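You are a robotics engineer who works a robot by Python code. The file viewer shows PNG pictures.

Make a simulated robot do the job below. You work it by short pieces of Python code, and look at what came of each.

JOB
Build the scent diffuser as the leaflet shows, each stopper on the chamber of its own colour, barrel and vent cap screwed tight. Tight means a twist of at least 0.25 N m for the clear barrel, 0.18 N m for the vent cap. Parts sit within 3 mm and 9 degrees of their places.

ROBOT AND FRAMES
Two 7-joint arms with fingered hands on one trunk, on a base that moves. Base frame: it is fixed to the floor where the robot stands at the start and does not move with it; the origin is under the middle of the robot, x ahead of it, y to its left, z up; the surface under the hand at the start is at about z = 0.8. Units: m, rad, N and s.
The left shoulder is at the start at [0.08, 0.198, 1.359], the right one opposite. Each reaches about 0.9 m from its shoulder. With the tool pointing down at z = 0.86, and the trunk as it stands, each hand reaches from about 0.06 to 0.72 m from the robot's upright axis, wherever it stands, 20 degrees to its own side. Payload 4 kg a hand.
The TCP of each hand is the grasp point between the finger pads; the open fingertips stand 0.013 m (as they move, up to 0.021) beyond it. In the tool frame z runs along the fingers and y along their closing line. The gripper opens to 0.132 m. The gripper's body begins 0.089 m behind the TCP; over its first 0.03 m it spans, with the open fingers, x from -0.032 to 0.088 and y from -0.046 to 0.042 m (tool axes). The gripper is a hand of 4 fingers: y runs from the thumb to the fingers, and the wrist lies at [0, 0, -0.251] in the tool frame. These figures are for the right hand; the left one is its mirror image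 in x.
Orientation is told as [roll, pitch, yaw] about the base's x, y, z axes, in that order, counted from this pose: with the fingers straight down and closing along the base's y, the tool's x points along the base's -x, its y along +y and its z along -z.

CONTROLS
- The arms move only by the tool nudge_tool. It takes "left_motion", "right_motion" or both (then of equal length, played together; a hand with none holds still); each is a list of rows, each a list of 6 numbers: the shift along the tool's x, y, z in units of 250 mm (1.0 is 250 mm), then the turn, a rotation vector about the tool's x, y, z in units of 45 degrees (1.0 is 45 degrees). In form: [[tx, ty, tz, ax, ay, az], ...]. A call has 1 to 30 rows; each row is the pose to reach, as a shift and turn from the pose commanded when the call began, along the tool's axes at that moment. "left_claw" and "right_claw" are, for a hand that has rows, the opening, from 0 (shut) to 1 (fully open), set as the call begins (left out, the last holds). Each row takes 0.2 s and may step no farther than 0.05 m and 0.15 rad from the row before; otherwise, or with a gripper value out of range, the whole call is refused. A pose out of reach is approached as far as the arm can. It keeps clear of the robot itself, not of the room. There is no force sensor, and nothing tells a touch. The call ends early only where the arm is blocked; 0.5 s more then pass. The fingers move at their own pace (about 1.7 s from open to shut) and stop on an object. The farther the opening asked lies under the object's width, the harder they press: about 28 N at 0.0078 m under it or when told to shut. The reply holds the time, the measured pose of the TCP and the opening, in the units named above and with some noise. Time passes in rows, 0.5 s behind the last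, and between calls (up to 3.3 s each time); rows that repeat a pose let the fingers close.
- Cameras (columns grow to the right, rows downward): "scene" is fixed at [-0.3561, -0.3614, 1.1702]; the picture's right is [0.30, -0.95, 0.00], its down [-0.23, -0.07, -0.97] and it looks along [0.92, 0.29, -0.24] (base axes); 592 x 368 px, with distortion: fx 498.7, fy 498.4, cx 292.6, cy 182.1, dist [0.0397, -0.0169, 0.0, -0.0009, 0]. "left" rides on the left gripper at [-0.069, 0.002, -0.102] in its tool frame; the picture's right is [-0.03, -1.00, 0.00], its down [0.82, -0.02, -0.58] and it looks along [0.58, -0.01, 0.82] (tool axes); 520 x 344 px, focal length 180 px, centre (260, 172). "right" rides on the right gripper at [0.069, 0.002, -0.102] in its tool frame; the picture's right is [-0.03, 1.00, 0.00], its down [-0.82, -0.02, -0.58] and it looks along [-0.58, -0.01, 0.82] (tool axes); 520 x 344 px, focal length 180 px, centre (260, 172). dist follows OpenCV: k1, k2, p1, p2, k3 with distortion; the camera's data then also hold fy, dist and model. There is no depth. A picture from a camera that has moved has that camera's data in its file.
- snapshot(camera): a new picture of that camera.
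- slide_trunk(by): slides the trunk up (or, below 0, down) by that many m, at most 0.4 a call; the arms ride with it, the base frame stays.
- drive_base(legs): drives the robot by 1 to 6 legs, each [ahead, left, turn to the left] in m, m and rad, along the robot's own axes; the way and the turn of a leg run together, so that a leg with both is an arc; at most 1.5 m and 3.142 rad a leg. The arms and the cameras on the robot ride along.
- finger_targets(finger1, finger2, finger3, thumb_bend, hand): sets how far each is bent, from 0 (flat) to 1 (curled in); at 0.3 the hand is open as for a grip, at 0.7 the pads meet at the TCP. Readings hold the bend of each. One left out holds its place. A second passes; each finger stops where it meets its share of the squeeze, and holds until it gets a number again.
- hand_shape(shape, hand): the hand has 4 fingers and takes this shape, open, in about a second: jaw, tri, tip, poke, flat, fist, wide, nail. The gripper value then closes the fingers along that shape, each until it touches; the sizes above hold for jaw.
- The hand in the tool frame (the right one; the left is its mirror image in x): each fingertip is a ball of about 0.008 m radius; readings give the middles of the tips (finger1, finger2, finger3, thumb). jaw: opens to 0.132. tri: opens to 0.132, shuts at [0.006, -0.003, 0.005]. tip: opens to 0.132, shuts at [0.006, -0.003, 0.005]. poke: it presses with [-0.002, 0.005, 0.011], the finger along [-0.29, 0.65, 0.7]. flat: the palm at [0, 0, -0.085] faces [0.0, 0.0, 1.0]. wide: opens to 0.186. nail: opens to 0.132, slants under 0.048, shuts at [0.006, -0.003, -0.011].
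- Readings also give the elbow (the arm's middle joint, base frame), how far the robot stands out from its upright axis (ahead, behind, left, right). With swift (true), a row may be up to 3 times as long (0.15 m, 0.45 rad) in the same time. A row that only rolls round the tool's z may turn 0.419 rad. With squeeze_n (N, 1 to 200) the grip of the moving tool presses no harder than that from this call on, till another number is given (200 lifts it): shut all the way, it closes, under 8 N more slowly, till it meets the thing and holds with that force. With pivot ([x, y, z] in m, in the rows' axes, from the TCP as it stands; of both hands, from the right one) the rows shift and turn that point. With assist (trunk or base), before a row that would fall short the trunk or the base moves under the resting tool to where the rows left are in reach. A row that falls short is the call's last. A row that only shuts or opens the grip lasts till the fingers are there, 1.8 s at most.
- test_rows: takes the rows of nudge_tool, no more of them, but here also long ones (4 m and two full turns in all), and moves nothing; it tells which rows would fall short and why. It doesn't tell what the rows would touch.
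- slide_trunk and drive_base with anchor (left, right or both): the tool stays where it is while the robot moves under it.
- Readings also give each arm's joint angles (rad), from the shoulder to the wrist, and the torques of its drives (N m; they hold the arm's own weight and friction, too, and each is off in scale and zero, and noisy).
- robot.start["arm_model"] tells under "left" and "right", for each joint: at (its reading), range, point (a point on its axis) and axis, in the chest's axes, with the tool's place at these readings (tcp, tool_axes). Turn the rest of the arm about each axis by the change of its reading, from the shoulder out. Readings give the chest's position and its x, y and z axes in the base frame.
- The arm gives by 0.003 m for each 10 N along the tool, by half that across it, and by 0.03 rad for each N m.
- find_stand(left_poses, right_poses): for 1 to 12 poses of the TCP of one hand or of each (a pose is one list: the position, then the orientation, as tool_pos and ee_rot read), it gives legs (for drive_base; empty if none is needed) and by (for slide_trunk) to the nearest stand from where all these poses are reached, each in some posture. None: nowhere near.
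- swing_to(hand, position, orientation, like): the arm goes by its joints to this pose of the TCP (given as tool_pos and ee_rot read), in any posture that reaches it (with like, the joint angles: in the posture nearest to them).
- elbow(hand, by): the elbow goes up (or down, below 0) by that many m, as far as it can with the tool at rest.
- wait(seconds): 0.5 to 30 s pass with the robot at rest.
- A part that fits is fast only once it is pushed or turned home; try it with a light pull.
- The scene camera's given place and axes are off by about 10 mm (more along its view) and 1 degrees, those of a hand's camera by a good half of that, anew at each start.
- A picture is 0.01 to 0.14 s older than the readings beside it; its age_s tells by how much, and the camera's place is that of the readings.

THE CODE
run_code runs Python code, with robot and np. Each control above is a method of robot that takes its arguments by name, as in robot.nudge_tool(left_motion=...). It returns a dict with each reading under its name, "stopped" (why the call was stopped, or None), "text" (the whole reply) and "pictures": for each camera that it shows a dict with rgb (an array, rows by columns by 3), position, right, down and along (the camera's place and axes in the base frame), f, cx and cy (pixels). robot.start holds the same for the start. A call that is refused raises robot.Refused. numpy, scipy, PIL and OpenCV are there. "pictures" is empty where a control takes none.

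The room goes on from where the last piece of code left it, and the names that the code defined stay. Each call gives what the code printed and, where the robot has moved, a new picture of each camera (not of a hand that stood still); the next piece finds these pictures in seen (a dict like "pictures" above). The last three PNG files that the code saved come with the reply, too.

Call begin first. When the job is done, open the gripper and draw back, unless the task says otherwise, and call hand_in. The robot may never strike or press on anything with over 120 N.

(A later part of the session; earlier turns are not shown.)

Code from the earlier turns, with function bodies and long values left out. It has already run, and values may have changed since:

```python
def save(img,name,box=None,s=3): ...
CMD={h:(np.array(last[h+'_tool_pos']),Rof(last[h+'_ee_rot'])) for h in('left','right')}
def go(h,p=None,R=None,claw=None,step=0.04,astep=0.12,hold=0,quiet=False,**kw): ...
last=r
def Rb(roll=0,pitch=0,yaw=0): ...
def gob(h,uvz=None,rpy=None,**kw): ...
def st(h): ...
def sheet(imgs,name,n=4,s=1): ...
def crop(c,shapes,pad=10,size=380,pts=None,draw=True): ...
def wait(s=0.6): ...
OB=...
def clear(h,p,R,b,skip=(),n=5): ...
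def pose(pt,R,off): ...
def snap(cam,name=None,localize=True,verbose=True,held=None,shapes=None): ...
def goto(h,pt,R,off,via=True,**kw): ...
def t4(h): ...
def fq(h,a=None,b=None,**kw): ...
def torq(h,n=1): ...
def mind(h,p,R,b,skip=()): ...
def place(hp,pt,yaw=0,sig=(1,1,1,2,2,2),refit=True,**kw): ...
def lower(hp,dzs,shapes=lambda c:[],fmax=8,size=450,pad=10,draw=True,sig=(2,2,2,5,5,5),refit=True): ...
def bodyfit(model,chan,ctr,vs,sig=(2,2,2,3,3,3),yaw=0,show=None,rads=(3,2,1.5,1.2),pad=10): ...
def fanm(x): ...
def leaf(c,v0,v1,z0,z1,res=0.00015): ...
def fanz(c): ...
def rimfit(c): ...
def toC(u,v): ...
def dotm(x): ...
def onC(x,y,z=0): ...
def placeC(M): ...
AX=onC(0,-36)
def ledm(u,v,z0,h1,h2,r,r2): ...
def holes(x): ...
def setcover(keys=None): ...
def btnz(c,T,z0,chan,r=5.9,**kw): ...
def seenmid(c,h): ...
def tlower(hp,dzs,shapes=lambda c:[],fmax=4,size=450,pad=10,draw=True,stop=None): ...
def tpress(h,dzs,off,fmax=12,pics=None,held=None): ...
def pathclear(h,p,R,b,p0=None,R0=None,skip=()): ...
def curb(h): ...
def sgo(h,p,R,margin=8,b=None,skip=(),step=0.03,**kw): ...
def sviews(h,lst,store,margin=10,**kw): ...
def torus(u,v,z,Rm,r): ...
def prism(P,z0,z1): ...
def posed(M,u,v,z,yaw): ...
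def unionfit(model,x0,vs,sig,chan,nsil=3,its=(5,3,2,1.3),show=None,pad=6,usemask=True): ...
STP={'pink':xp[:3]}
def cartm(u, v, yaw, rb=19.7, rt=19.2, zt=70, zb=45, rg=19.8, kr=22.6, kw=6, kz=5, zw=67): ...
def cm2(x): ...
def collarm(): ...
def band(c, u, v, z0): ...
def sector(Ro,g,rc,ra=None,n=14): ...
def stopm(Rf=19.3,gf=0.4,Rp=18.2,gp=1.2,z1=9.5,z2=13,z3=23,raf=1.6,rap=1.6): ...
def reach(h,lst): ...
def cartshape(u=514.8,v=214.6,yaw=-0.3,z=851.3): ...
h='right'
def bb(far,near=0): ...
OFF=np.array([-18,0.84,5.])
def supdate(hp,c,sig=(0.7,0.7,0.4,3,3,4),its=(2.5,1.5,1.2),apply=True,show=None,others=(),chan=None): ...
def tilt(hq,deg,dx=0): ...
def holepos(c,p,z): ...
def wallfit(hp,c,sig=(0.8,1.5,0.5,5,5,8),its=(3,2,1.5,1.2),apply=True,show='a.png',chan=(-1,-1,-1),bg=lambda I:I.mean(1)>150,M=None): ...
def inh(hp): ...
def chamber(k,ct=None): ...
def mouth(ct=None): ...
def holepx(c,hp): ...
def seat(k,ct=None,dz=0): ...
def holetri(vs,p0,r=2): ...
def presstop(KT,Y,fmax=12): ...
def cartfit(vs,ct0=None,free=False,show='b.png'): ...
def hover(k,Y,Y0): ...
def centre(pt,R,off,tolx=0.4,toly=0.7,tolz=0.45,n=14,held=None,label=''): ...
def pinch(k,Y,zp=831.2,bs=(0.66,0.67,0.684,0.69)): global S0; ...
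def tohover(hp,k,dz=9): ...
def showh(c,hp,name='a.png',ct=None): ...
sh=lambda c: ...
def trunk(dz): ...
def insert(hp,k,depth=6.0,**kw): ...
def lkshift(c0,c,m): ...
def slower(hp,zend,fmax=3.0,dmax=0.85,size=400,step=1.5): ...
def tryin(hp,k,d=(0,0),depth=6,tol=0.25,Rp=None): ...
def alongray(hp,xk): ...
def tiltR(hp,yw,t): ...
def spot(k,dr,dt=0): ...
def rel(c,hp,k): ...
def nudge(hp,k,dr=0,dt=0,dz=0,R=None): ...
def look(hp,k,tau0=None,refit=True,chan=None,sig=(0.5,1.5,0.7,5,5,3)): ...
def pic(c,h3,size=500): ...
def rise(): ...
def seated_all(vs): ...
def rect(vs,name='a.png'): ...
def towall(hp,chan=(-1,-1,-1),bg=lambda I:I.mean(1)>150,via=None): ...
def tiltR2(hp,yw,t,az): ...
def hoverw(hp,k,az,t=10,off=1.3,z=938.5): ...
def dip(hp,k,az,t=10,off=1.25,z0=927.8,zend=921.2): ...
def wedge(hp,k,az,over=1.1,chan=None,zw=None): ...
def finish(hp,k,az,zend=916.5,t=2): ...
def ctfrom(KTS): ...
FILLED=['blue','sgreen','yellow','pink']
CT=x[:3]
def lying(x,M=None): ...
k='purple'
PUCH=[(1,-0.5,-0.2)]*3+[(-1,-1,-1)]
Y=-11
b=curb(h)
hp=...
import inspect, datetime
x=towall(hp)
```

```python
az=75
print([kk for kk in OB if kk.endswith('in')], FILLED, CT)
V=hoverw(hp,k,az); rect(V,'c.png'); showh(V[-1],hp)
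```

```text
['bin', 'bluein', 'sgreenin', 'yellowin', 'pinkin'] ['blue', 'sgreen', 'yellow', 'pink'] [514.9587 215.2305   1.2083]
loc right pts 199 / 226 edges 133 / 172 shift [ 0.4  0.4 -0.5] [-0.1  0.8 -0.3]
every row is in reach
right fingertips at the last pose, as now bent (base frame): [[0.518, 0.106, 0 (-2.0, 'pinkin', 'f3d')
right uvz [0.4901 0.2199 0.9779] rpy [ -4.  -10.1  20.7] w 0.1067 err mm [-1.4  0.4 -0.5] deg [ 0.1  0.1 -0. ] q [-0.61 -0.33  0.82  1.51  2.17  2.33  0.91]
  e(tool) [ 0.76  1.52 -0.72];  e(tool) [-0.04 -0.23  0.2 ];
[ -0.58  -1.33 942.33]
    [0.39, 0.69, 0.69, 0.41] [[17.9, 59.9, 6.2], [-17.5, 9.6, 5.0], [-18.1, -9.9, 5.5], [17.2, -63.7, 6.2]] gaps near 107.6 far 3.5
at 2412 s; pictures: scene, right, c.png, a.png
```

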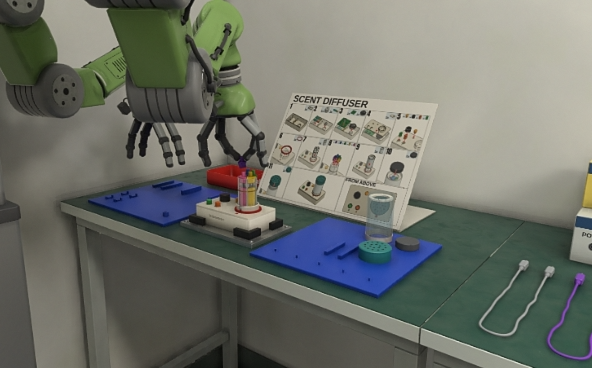

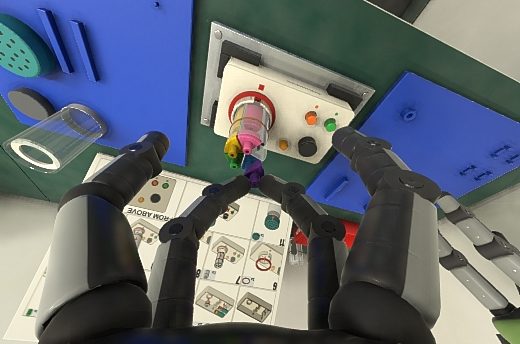

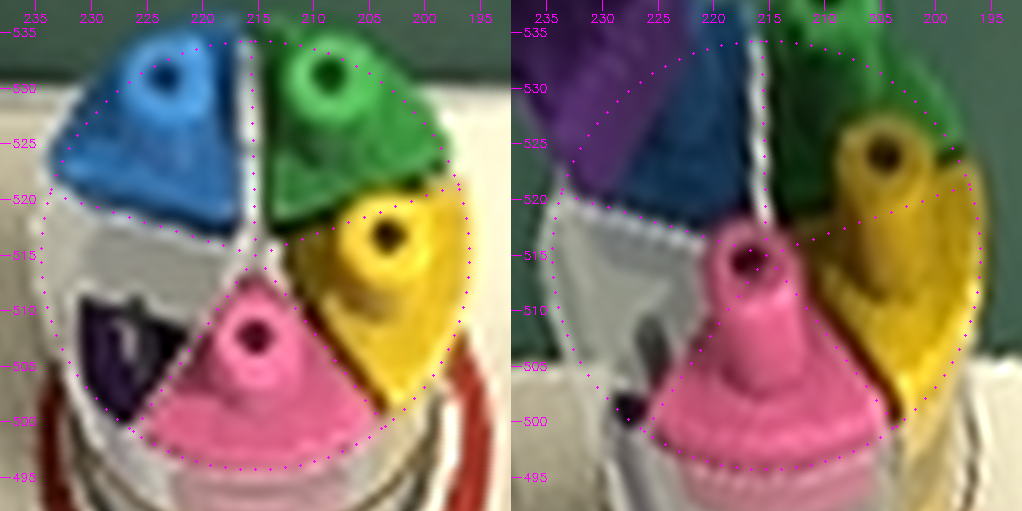

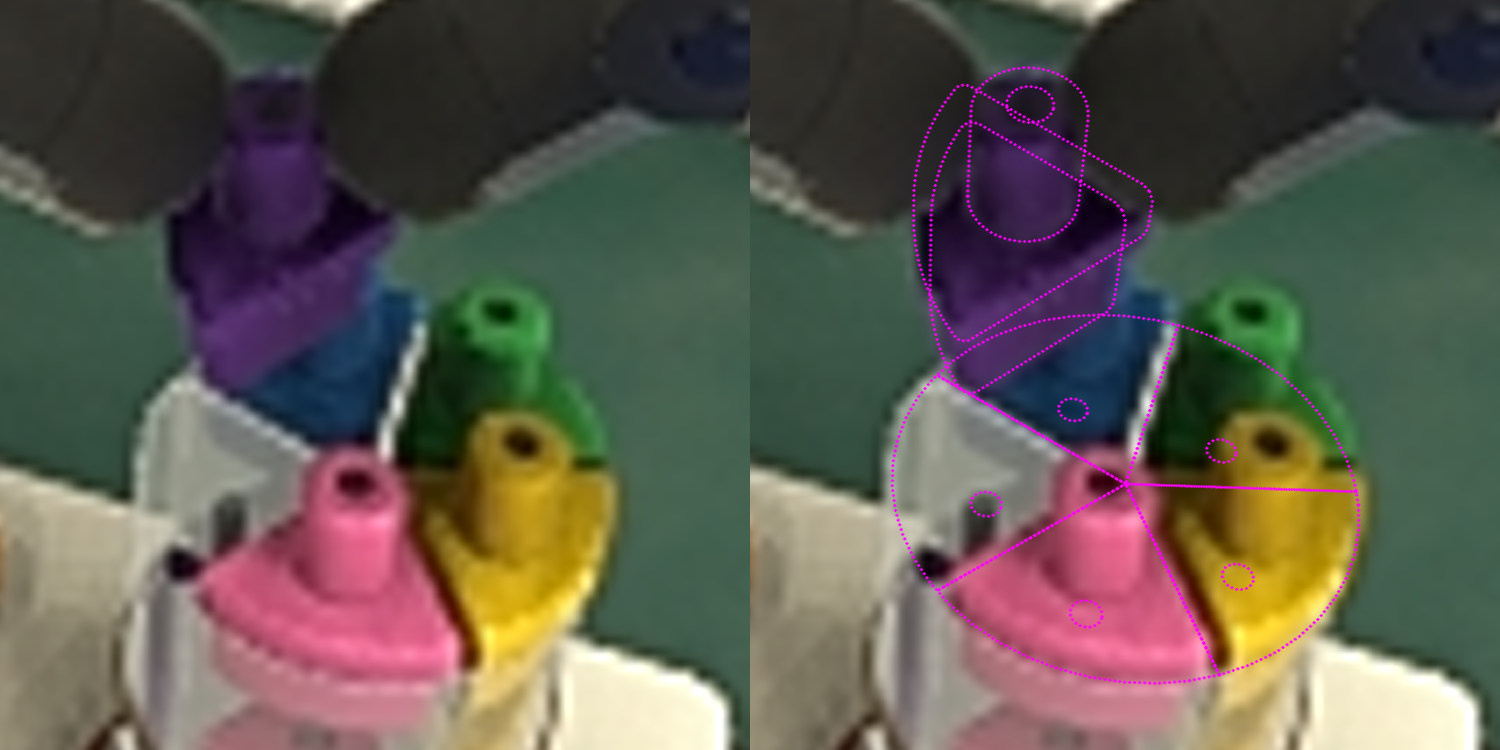

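```python
print(OB['pinkin'],OB['bluein'])
u,v,yw=chamber(k)
for az_ in (75,-75,45,0):
  for t in (10,7,4,2,0):
    Rt=tiltR2(hp,yw,t,az_); a=np.radians(az_)
    print(az_,t,[ (z,)+mind(h,*pose((*spot(k,o*np.cos(a),o*np.sin(a)),z),Rt,hp.o),curb(h))[:2] for z,o in ((922.3,-1.25),(922.3,1.1),(920,1.1),(918.6,1.1),(917.5,0))])
```

```text
('c', np.float64(503.0609214612026), np.float64(214.84974784668748), 4, 0, 935.5) ('c', np.float64(524.5447080889761), np.float64(222.36932581757674), 4, 0, 935.5)
75 10 [(922.3, 2.6, 'pinkin'), (922.3, 1.6, 'pinkin'), (920, -0.5, 'pinkin'), (918.6, -1.8, 'pinkin'), (917.5, -2.0, 'pinkin')]
75 7 [(922.3, 3.2, 'pinkin'), (922.3, 2.0, 'pinkin'), (920, 0.0, 'pinkin'), (918.6, -1.1, 'pinkin'), (917.5, -1.2, 'pinkin')]
75 4 [(922.3, 3.7, 'bluein'), (922.3, 2.5, 'pinkin'), (920, 0.6, 'pinkin'), (918.6, -0.4, 'pinkin'), (917.5, -0.3, 'pinkin')]
75 2 [(922.3, 3.2, 'bluein'), (922.3, 2.9, 'pinkin'), (920, 1.1, 'pinkin'), (918.6, 0.1, 'pinkin'), (917.5, 0.4, 'pinkin')]
75 0 [(922.3, 2.7, 'bluein'), (922.3, 3.3, 'pinkin'), (920, 1.6, 'pinkin'), (918.6, 0.7, 'pinkin'), (917.5, 0.2, 'bluein')]
-75 10 [(922.3, 2.0, 'bluein'), (922.3, 1.2, 'bluein'), (920, -1.0, 'bluein'), (918.6, -2.3, 'bluein'), (917.5, -2.7, 'bluein')]
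-75 7 [(922.3, 2.6, 'bluein'), (922.3, 1.6, 'bluein'), (920, -0.5, 'bluein'), (918.6, -1.7, 'bluein'), (917.5, -1.9, 'bluein')]
-75 4 [(922.3, 3.3, 'bluein'), (922.3, 2.1, 'bluein'), (920, 0.1, 'bluein'), (918.6, -1.1, 'bluein'), (917.5, -1.0, 'bluein')]
-75 2 [(922.3, 3.7, 'bluein'), (922.3, 2.4, 'bluein'), (920, 0.5, 'bluein'), (918.6, -0.6, 'bluein'), (917.5, -0.4, 'bluein')]
-75 0 [(922.3, 3.3, 'pinkin'), (922.3, 2.8, 'bluein'), (920, 0.9, 'bluein'), (918.6, -0.0, 'bluein'), (917.5, 0.2, 'bluein')]
45 10 [(922.3, 3.5, 'pinkin'), (922.3, 2.8, 'pinkin'), (920, 0.8, 'pinkin'), (918.6, -0.4, 'pinkin'), (917.5, -0.8, 'pinkin')]
45 7 [(922.3, 3.8, 'pinkin'), (922.3, 2.9, 'pinkin'), (920, 1.0, 'pinkin'), (918.6, -0.1, 'pinkin'), (917.5, -0.4, 'pinkin')]
45 4 [(922.3, 3.9, 'bluein'), (922.3, 3.1, 'pinkin'), (920, 1.3, 'pinkin'), (918.6, 0.2, 'pinkin'), (917.5, 0.2, 'pinkin')]
45 2 [(922.3, 3.4, 'bluein'), (922.3, 3.3, 'pinkin'), (920, 1.5, 'pinkin'), (918.6, 0.5, 'pinkin'), (917.5, 0.6, 'pinkin')]
45 0 [(922.3, 3.0, 'bluein'), (922.3, 3.4, 'pinkin'), (920, 1.7, 'pinkin'), (918.6, 0.8, 'pinkin'), (917.5, 0.2, 'bluein')]
0 10 [(922.3, 4.4, 'bluein'), (922.3, 4.7, 'bluein'), (920, 2.9, 'bluein'), (918.6, 1.9, 'bluein'), (917.5, 1.0, 'bluein')]
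0 7 [(922.3, 4.1, 'bluein'), (922.3, 4.2, 'bluein'), (920, 2.4, 'bluein'), (918.6, 1.5, 'bluein'), (917.5, 0.7, 'bluein')]
0 4 [(922.3, 3.9, 'bluein'), (922.3, 3.8, 'bluein'), (920, 2.0, 'bluein'), (918.6, 1.1, 'bluein'), (917.5, 0.4, 'bluein')]
0 2 [(922.3, 3.7, 'bluein'), (922.3, 3.6, 'bluein'), (920, 1.8, 'bluein'), (918.6, 0.9, 'bluein'), (917.5, 0.3, 'bluein')]
0 0 [(922.3, 3.6, 'bluein'), (922.3, 3.3, 'bluein'), (920, 1.6, 'bluein'), (918.6, 0.7, 'bluein'), (917.5, 0.2, 'bluein')]
at 2412 s; pictures: none, as the robot has not moved
```

```python
c=dip(hp,k,az,zend=922.3); print(c.get('good'),c.get('in'))
```

```text
e(tool) [-1.15 -0.32 -0.74];  e(tool) [-0.12  0.44  0.18];  e(tool) [-0.12  0.43  0.19];  e(tool) [ 0.42 -0.75  0.86];  e(tool) [ 0.24 -0.01 -0.05];
[ -0.33  -0.97 927.81]
dz 1.4 F [ 0.6  0.1 -0.4] px [0. 0.] part at [512.34 226.1  926.16] rot [ -9.65   2.42 108.95]
dz 1.4 F [-0.3 -0.3  0.7] px [0.1 0. ] part at [512.76 226.26 924.89] rot [ -9.63   2.46 108.93]
dz 1.3 F [ 0.2 -0.2 -0.6] px [0.1 0. ] part at [512.35 225.62 923.82] rot [ -9.63   2.43 108.94]
dz 0.7 F [ 0.2  0.4 -0. ] px [0. 0.] part at [512.62 225.58 923.05] rot [ -9.68   2.41 108.95]
dz 0.7 F [-0.2  0.2  0.4] px [0. 0.] part at [512.75 225.64 922.56] rot [ -9.67   2.41 108.95]
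[ -0.94  -1.34 922.56]
    [0.39, 0.69, 0.69, 0.41] [[17.9, 59.9, 6.2], [-17.5, 9.6, 5.0], [-18.1, -9.9, 5.5], [17.2, -63.7, 6.2]] gaps near 107.6 far 3.5
None True
at 2424 s; pictures: scene, right, left, a.png, b.png
```

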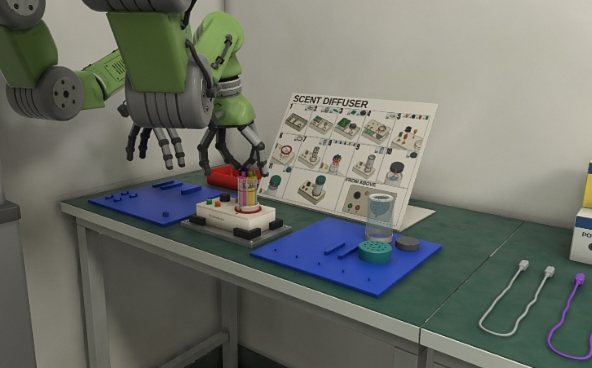

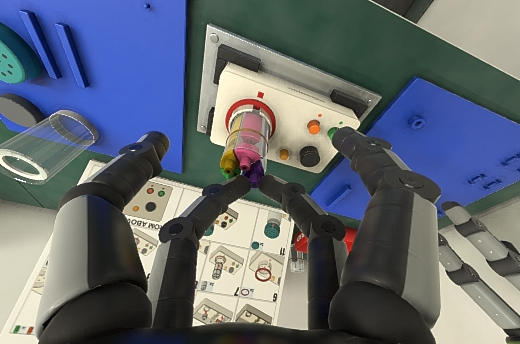

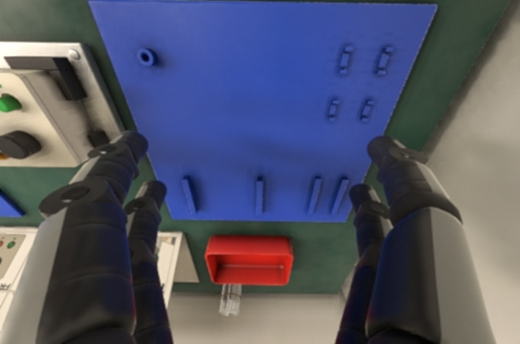

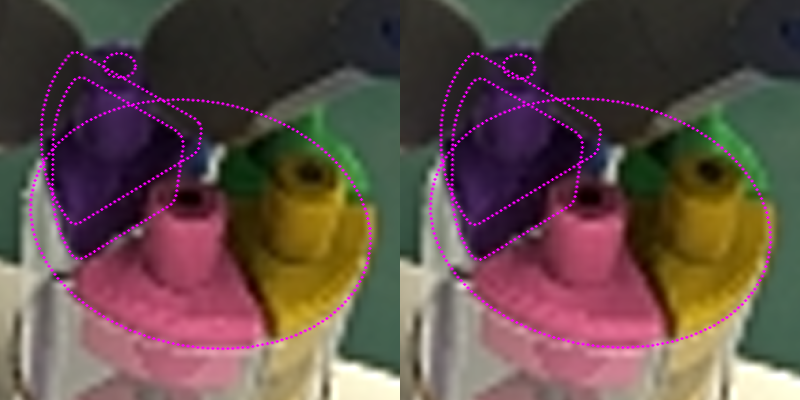

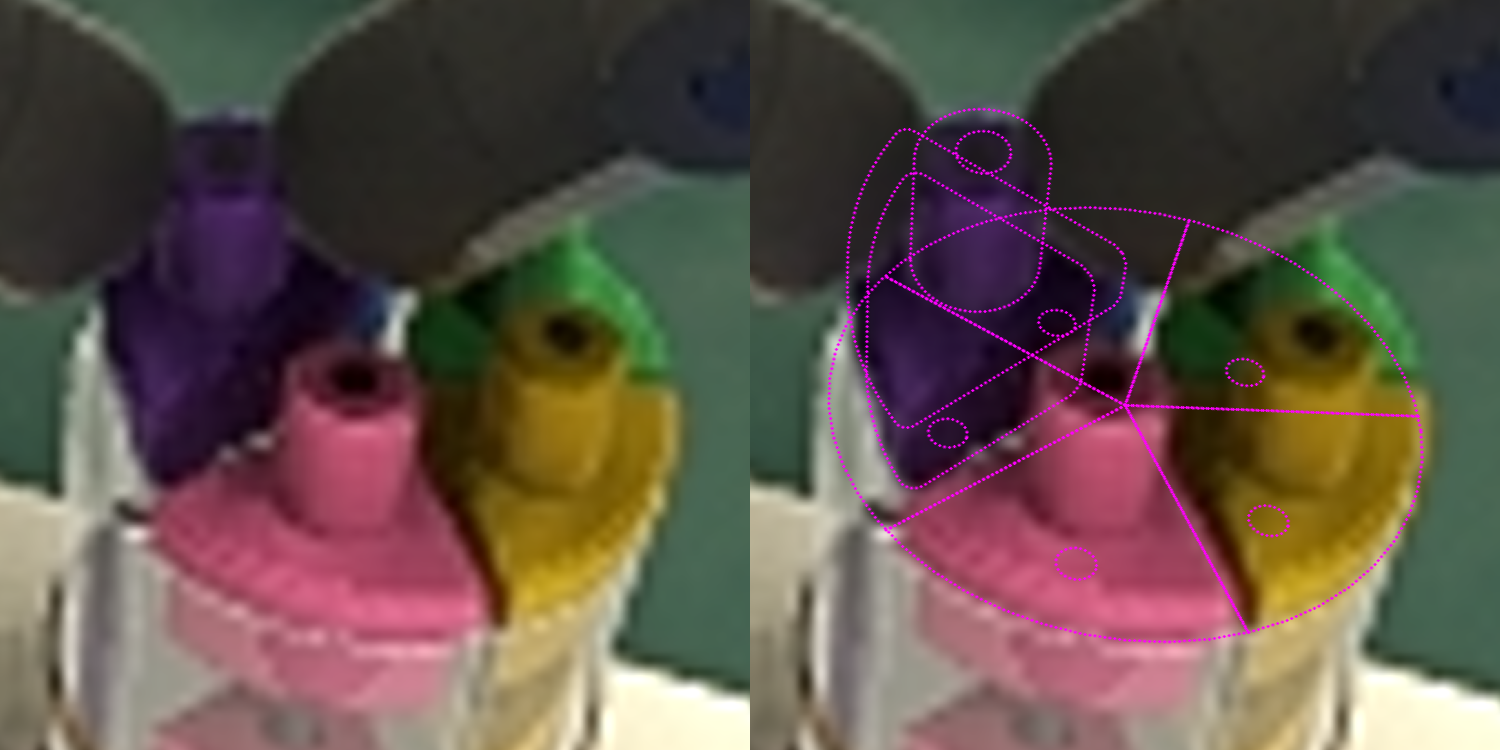

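```python
c,h3=wedge(hp,k,az,chan=PUCH,zw=922.4); print(rel(c,hp,k)); t4(h)
```

```text
slide [  0.57   0.2  922.63]
  slide [ -0.76   0.9  921.83]
  trunk [ -0.78   0.9  921.86]
  slide [  0.2    1.02 922.32]
fit [ 0.35  0.5   0.01  0.4  -0.46 -1.46] n 11 med 0.24
rel cmd [  0.21   1.03 922.33] rel fit [  0.55   1.52 922.24] part at [509.56 226.11 922.24] rot [ -9.33   1.75 107.57]
    [0.39, 0.69, 0.69, 0.41] [[17.9, 59.9, 6.2], [-17.5, 9.6, 5.0], [-18.1, -9.9, 5.5], [17.2, -63.7, 6.2]] gaps near 107.6 far 3.5
[  0.21   1.03 922.33]
    [0.39, 0.69, 0.69, 0.41] [[17.9, 59.9, 6.2], [-17.5, 9.6, 5.0], [-18.1, -9.9, 5.5], [17.2, -63.7, 6.2]] gaps near 107.6 far 3.5
at 2428 s; pictures: scene, c.png, b.png
```

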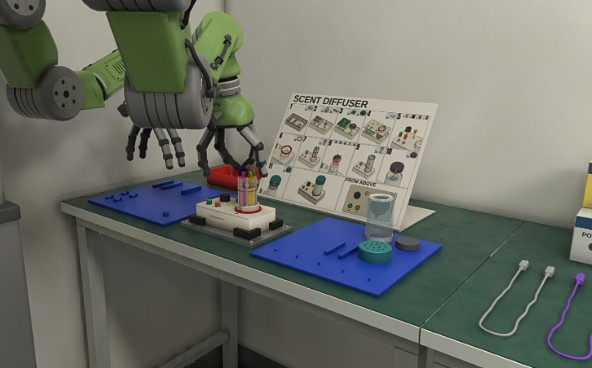

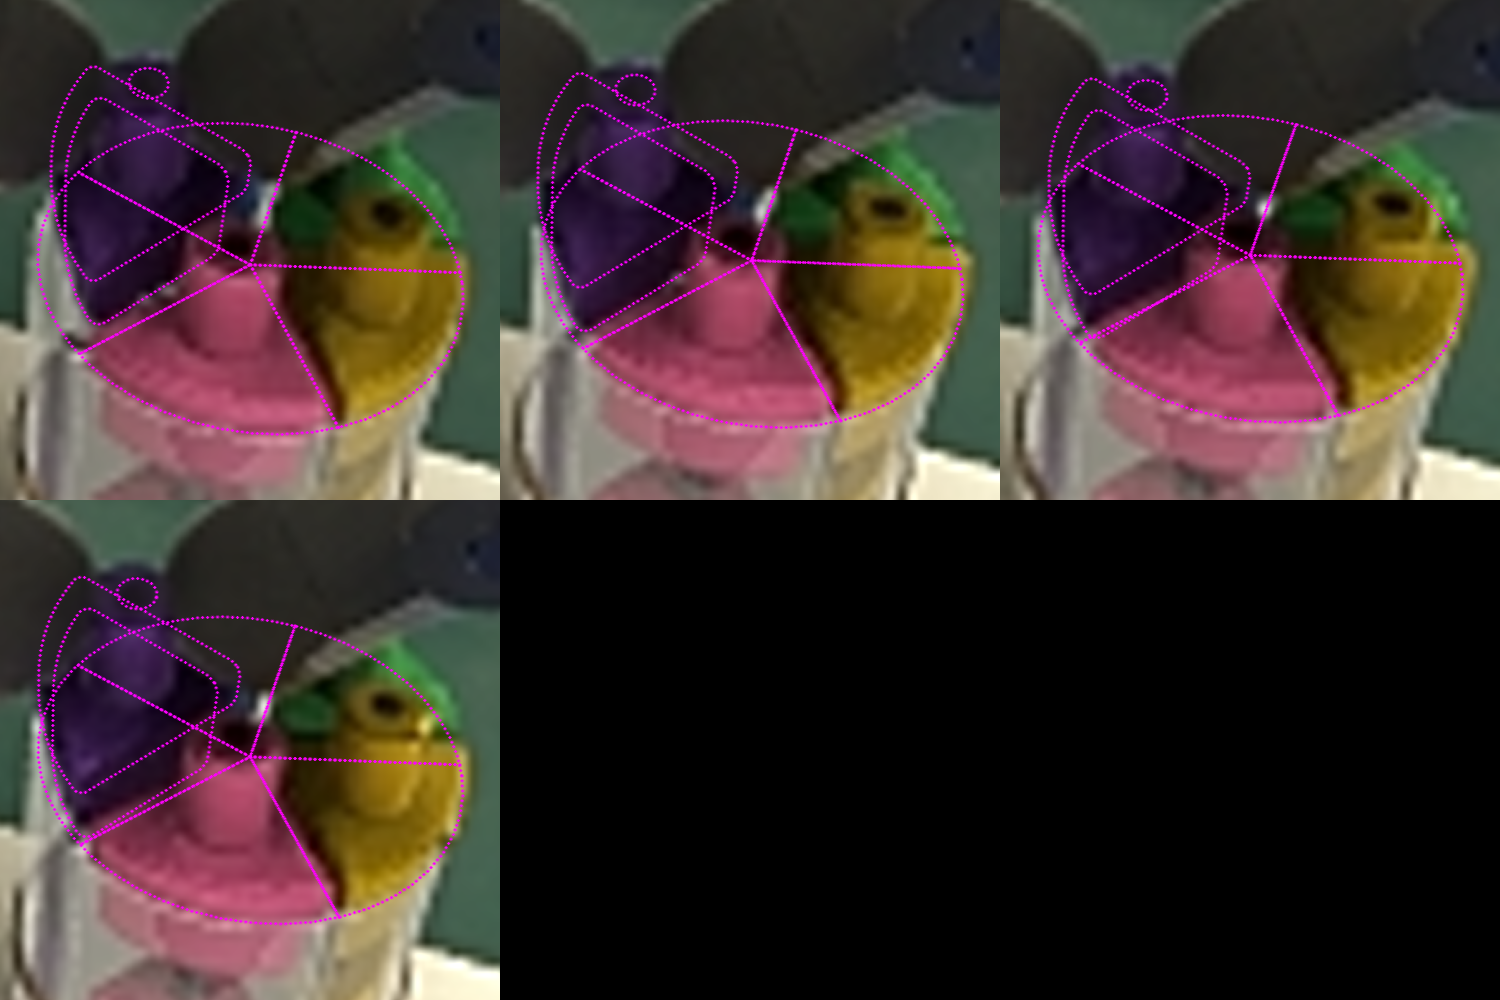

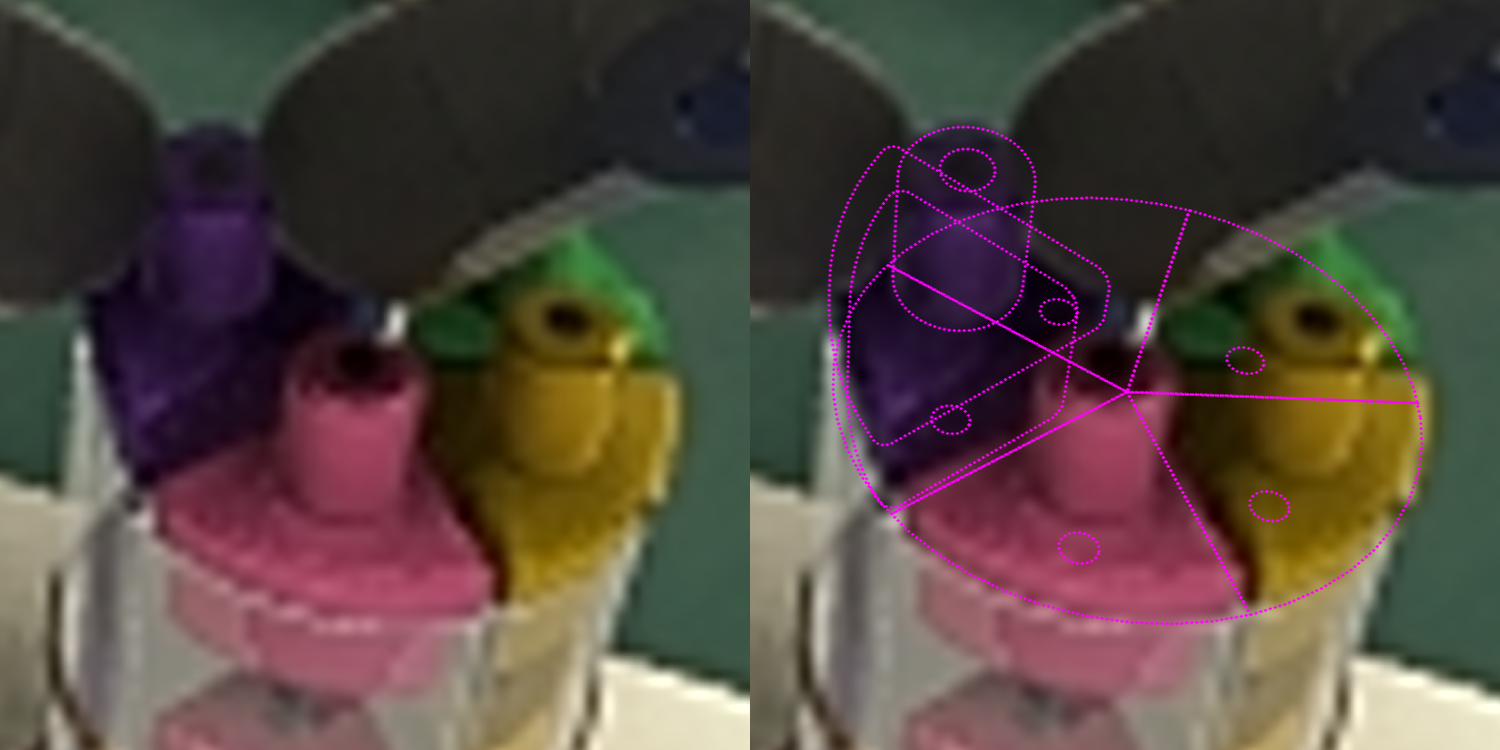

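```python
c=slower(hp,919.8,step=0.9,dmax=0.6,fmax=2.8); print(c['in'],rel(c,hp,k)); t4(h); showh(c,hp,'b.png')
```

```text
dz 0.9 F [ 0.  -0.3 -0.6] px [0. 0.] part at [510.34 226.02 921.74] rot [ -9.69   2.45 108.92]
dz 0.9 F [ 0.2  0.3 -0.6] px [0.2 0.1] part at [510.51 226.06 920.17] rot [ -9.66   2.44 108.93]
True [  0.19   0.64 920.17]
    [0.39, 0.69, 0.69, 0.41] [[17.9, 59.9, 6.2], [-17.5, 9.6, 5.0], [-18.1, -9.9, 5.5], [17.2, -63.7, 6.2]] gaps near 107.6 far 3.5
at 2431 s; pictures: scene, a.png, b.png
```

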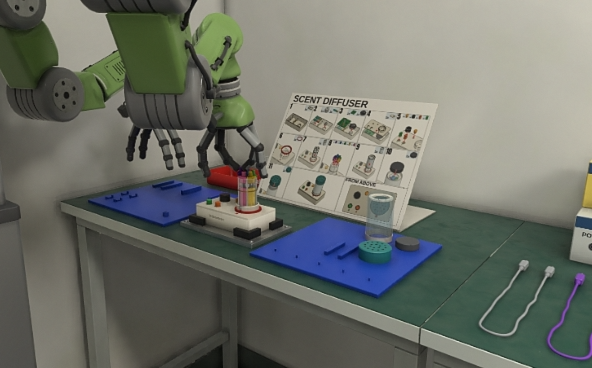

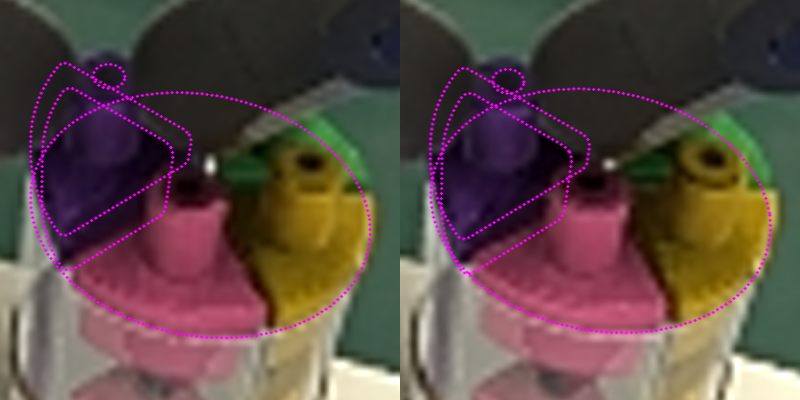

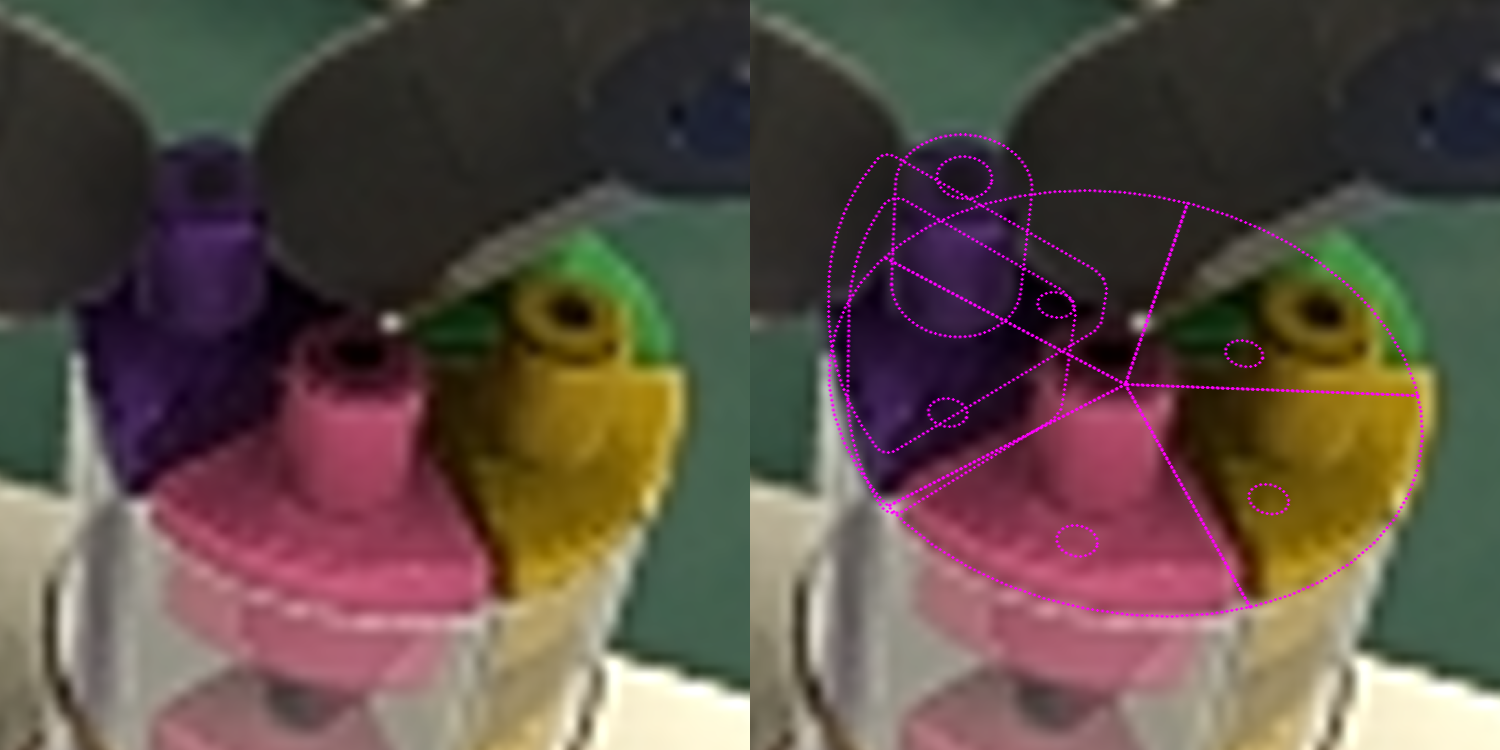

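```python
u,v,yw=chamber(k); Rt=tiltR2(hp,yw,6,az); tau0=torq(h,2)
nudge(hp,k,dr=0,dt=0.1,dz=-0.2,R=Rt); c1=snap(h,verbose=False,held=hp.mask()); print(rel(c1,hp,k))
c=slower(hp,918.7,step=0.8,dmax=0.6,fmax=2.8); print(c['in'],rel(c,hp,k)); t4(h); showh(c,hp,'b.png')
```

```text
[ -0.3    1.4  920.17]
dz 0.8 F [-1.  -0.7  1.5] px [0.1 0. ] part at [510.2  225.49 919.54] rot [ -6.1    1.48 109.05]
dz 0.8 F [-0.3 -0.4  0.8] px [0.1 0.1] part at [510.45 225.65 919.05] rot [ -6.1    1.46 109.06]
True [ -0.18   0.83 919.05]
    [0.39, 0.69, 0.69, 0.41] [[17.9, 59.9, 6.2], [-17.5, 9.6, 5.0], [-18.1, -9.9, 5.5], [17.2, -63.7, 6.2]] gaps near 107.6 far 3.5
at 2436 s; pictures: scene, right, a.png, b.png
```

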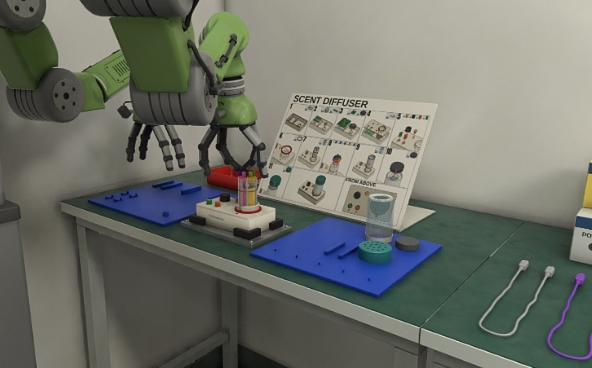

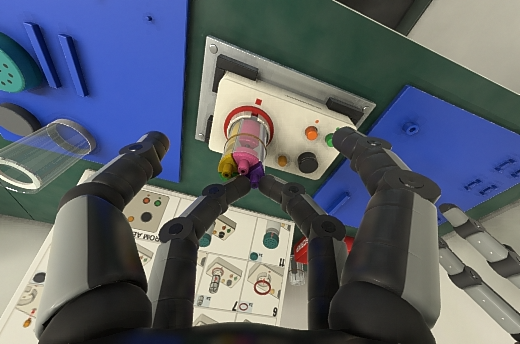

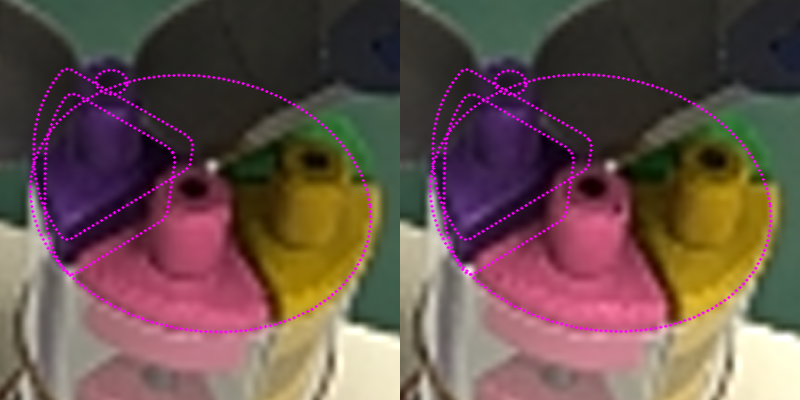

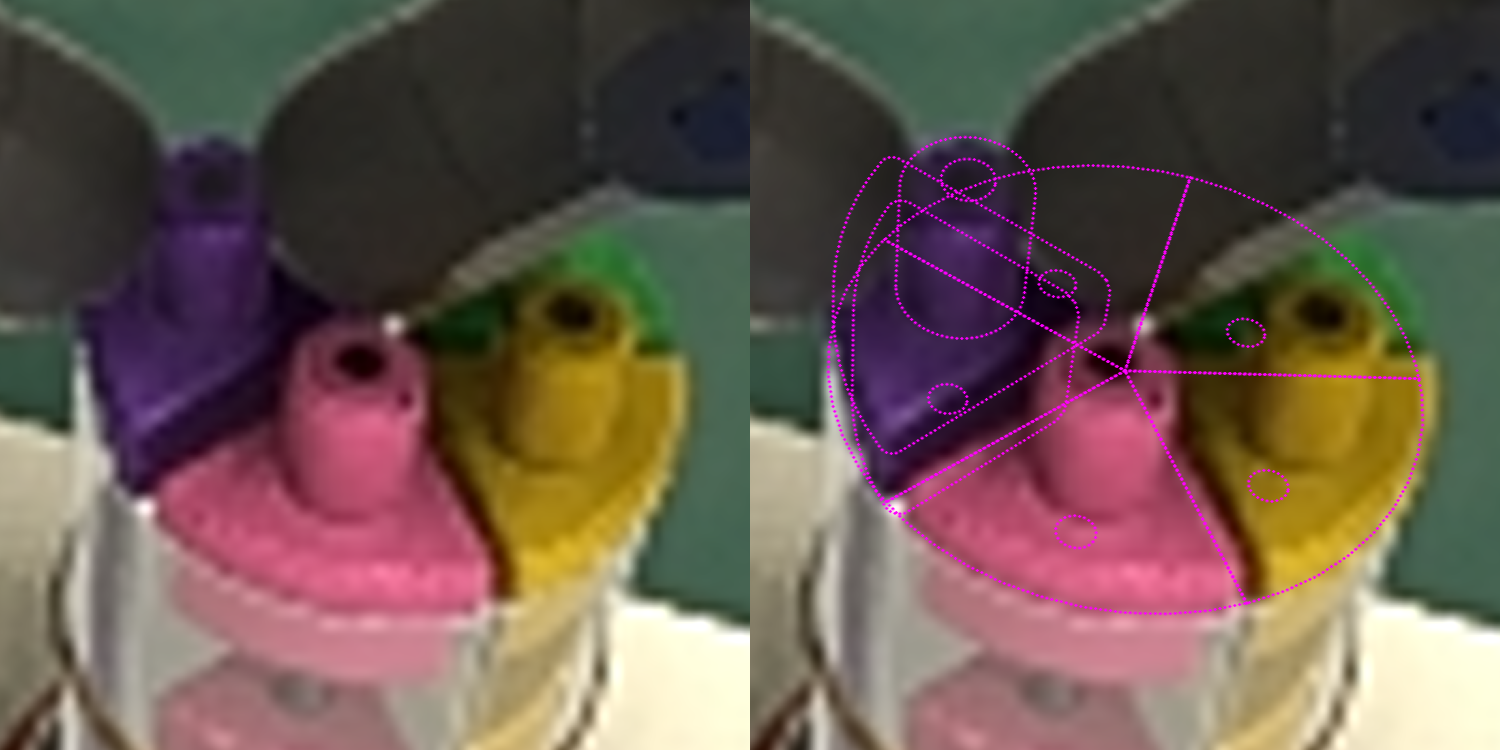

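```python
Rt=tiltR2(hp,yw,1,az)
cl=[mind(h,*pose((u,v,917.6),Rt,hp.o),bb(b)) for b in (0.69,0.68,0.672,0.664)]; print(cl)
if min(x[0] for x in cl)>-0.3:
    c=finish(hp,k,az,zend=917.4,t=1); print(c.get('in'))
```

```text
[(0.6, 'bluein', 'f3d'), (0.9, 'bluein', 'f3d'), (-0.0, 'sgreenin', 'f3d'), (-0.8, 'sgreenin', 'f3d')]
at 2436 s; pictures: none, as the robot has not moved
```

```python
c=snap(h,verbose=False,held=hp.mask()); r=rel(c,hp,k)
nudge(hp,k,dr=-r[0],dt=-r[1],dz=-0.3,R=Rt); c=snap(h,verbose=False,held=hp.mask()); print(rel(c,hp,k)); ims=[pic(c,hp)]
c=slower(hp,917.5,step=0.9,dmax=1.0,fmax=2.8); print(rel(c,hp,k),c['in']); ims.append(pic(c,hp)); t4(h)
if c['in']:
    fq(h,b=0.671); wait(0.6); t4(h); c=snap(h,verbose=False); ims.append(crop(c,seat(k,dz=0.7)+mouth()[:1],size=500,pad=4))
sheet(ims,'b.png',3)
```

```text
[  0.56   1.19 918.63]
dz 0.9 F [-0.  -0.1  0.6] px [0.1 0. ] part at [510.14 226.3  918.1 ] rot [ -1.1    0.31 109.07]
dz 0.6 F [-0.3 -0.3  1.2] px [0.1 0. ] part at [510.33 226.35 917.53] rot [ -1.11   0.3  109.07]
[  0.52   0.72 917.53] True
    [0.39, 0.69, 0.69, 0.41] [[17.9, 59.9, 6.2], [-17.5, 9.6, 5.0], [-18.1, -9.9, 5.5], [17.2, -63.7, 6.2]] gaps near 107.6 far 3.5
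    [0.39, 0.67, 0.67, 0.41] [[17.9, 59.9, 6.2], [-18.0, 13.1, 5.5], [-18.2, -13.3, 5.2], [17.2, -63.7, 6.2]] gaps near 107.6 far 10.4
    [0.39, 0.67, 0.67, 0.41] [[17.9, 59.9, 6.2], [-18.0, 13.1, 5.5], [-18.2, -13.3, 5.2], [17.2, -63.7, 6.2]] gaps near 107.6 far 10.4
at 2442 s; pictures: scene, right, a.png, b.png
```

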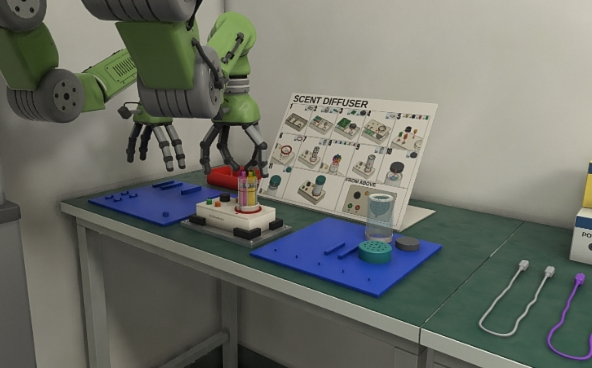

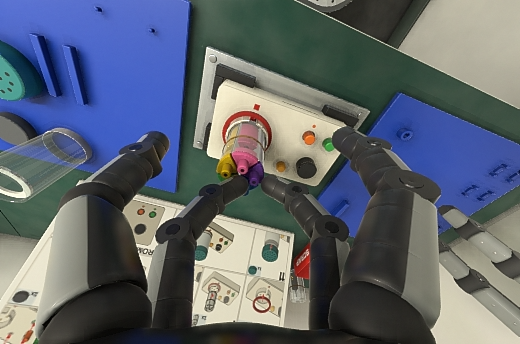

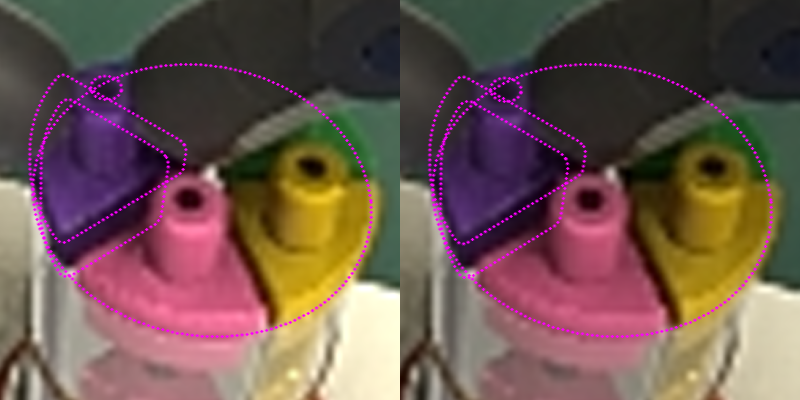

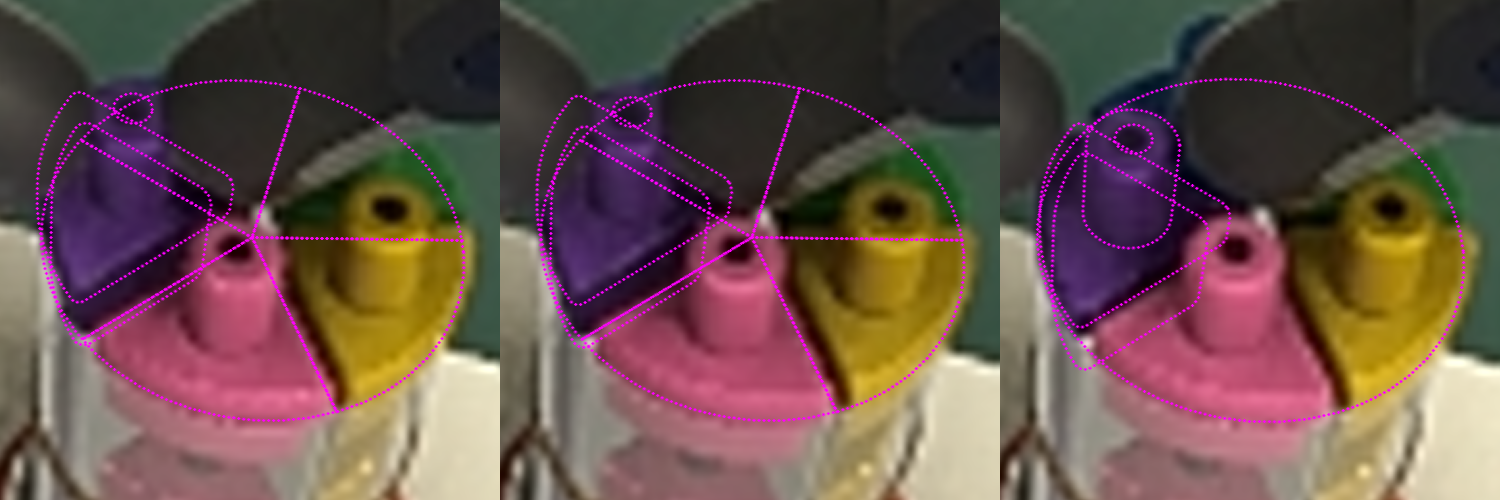

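```python
rise(); FILLED.append('purple')
c=snap(h); save(crop(c,seat(k,dz=0.7)+mouth()[:1],size=700,pad=14),'a.png')
```

```text
chest [0.1449, 0.1864, 1.4217]
loc right pts 189 / 224 edges 193 / 231 shift [ 0.4  0.  -0.2] [-1.8  1.6 -0.6]
at 2445 s; pictures: scene, right, left
```

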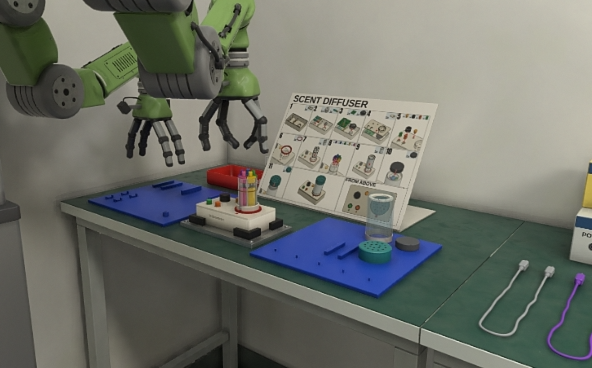

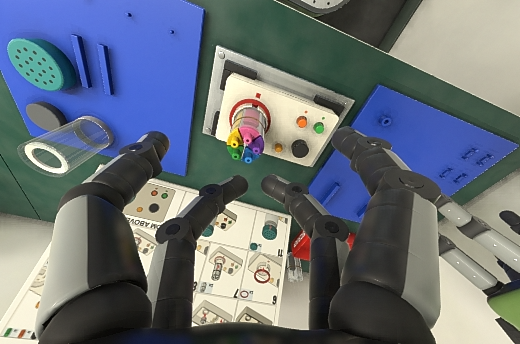

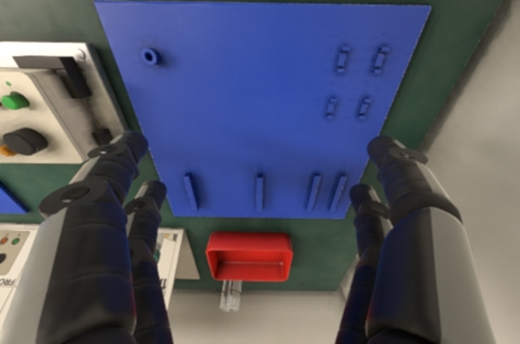

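```python
go(h,hold=1,squeeze_n=20,quiet=True); fq(h,a=0.3,b=0.3); 
VS=[]
def around(ctr,z,yaw,back=0.0):
    a=np.radians(yaw); return ((ctr[0]*1e-3-back*np.cos(a),ctr[1]*1e-3-back*np.sin(a),z*1e-3),(0,0,yaw))
sviews(h,[around(AX,960,19,0.0),around(AX,960,100,0.0),around(AX,960,-60,0.0)],VS,margin=12)
KTS=seated_all(VS); print(ctfrom(KTS))
sheet([crop(c,mouth()[:1],size=500,pad=16,lines=False) if 'lines' in inspect.signature(crop).parameters else crop(c,mouth()[:1],size=500,pad=16) for c in VS],'a.png',3)
```

```text
    [0.33, 0.43, 0.43, 0.32] [[17.8, 67.8, 6.3], [-17.7, 52.5, 8.6], [-16.8, -52.4, 8.8], [18.1, -73.8, 6.0]] gaps near 125.6 far 88.9
loc right pts 183 / 211 edges 400 / 548 shift [ 0.2 -0.  -0.4] [-0.9  0.1 -1.4]
loc right pts 26 / 36 edges 347 / 380 shift [ 0.2 -0.2 -0.3] [ 0.1 -1.   0.1]
loc right pts 85 / 112 edges 600 / 642 shift [ 0.3 -0.6 -0. ] [-0.5  0.3 -0.1]
blue [524.25 221.88 935.94] nominal 524.12 222.18
sgreen [524.37 208.16 935.99] nominal 524.4 208.67
yellow [511.02 203.55 936.04] nominal 511.64 204.22
pink [502.58 214.42 935.97] nominal 503.46 214.99
purple [510.54 226.09 936.09] nominal 511.18 226.09
[514.5518 214.8193   1.2469   0.3836]
at 2457 s; pictures: scene, right, a.png
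```

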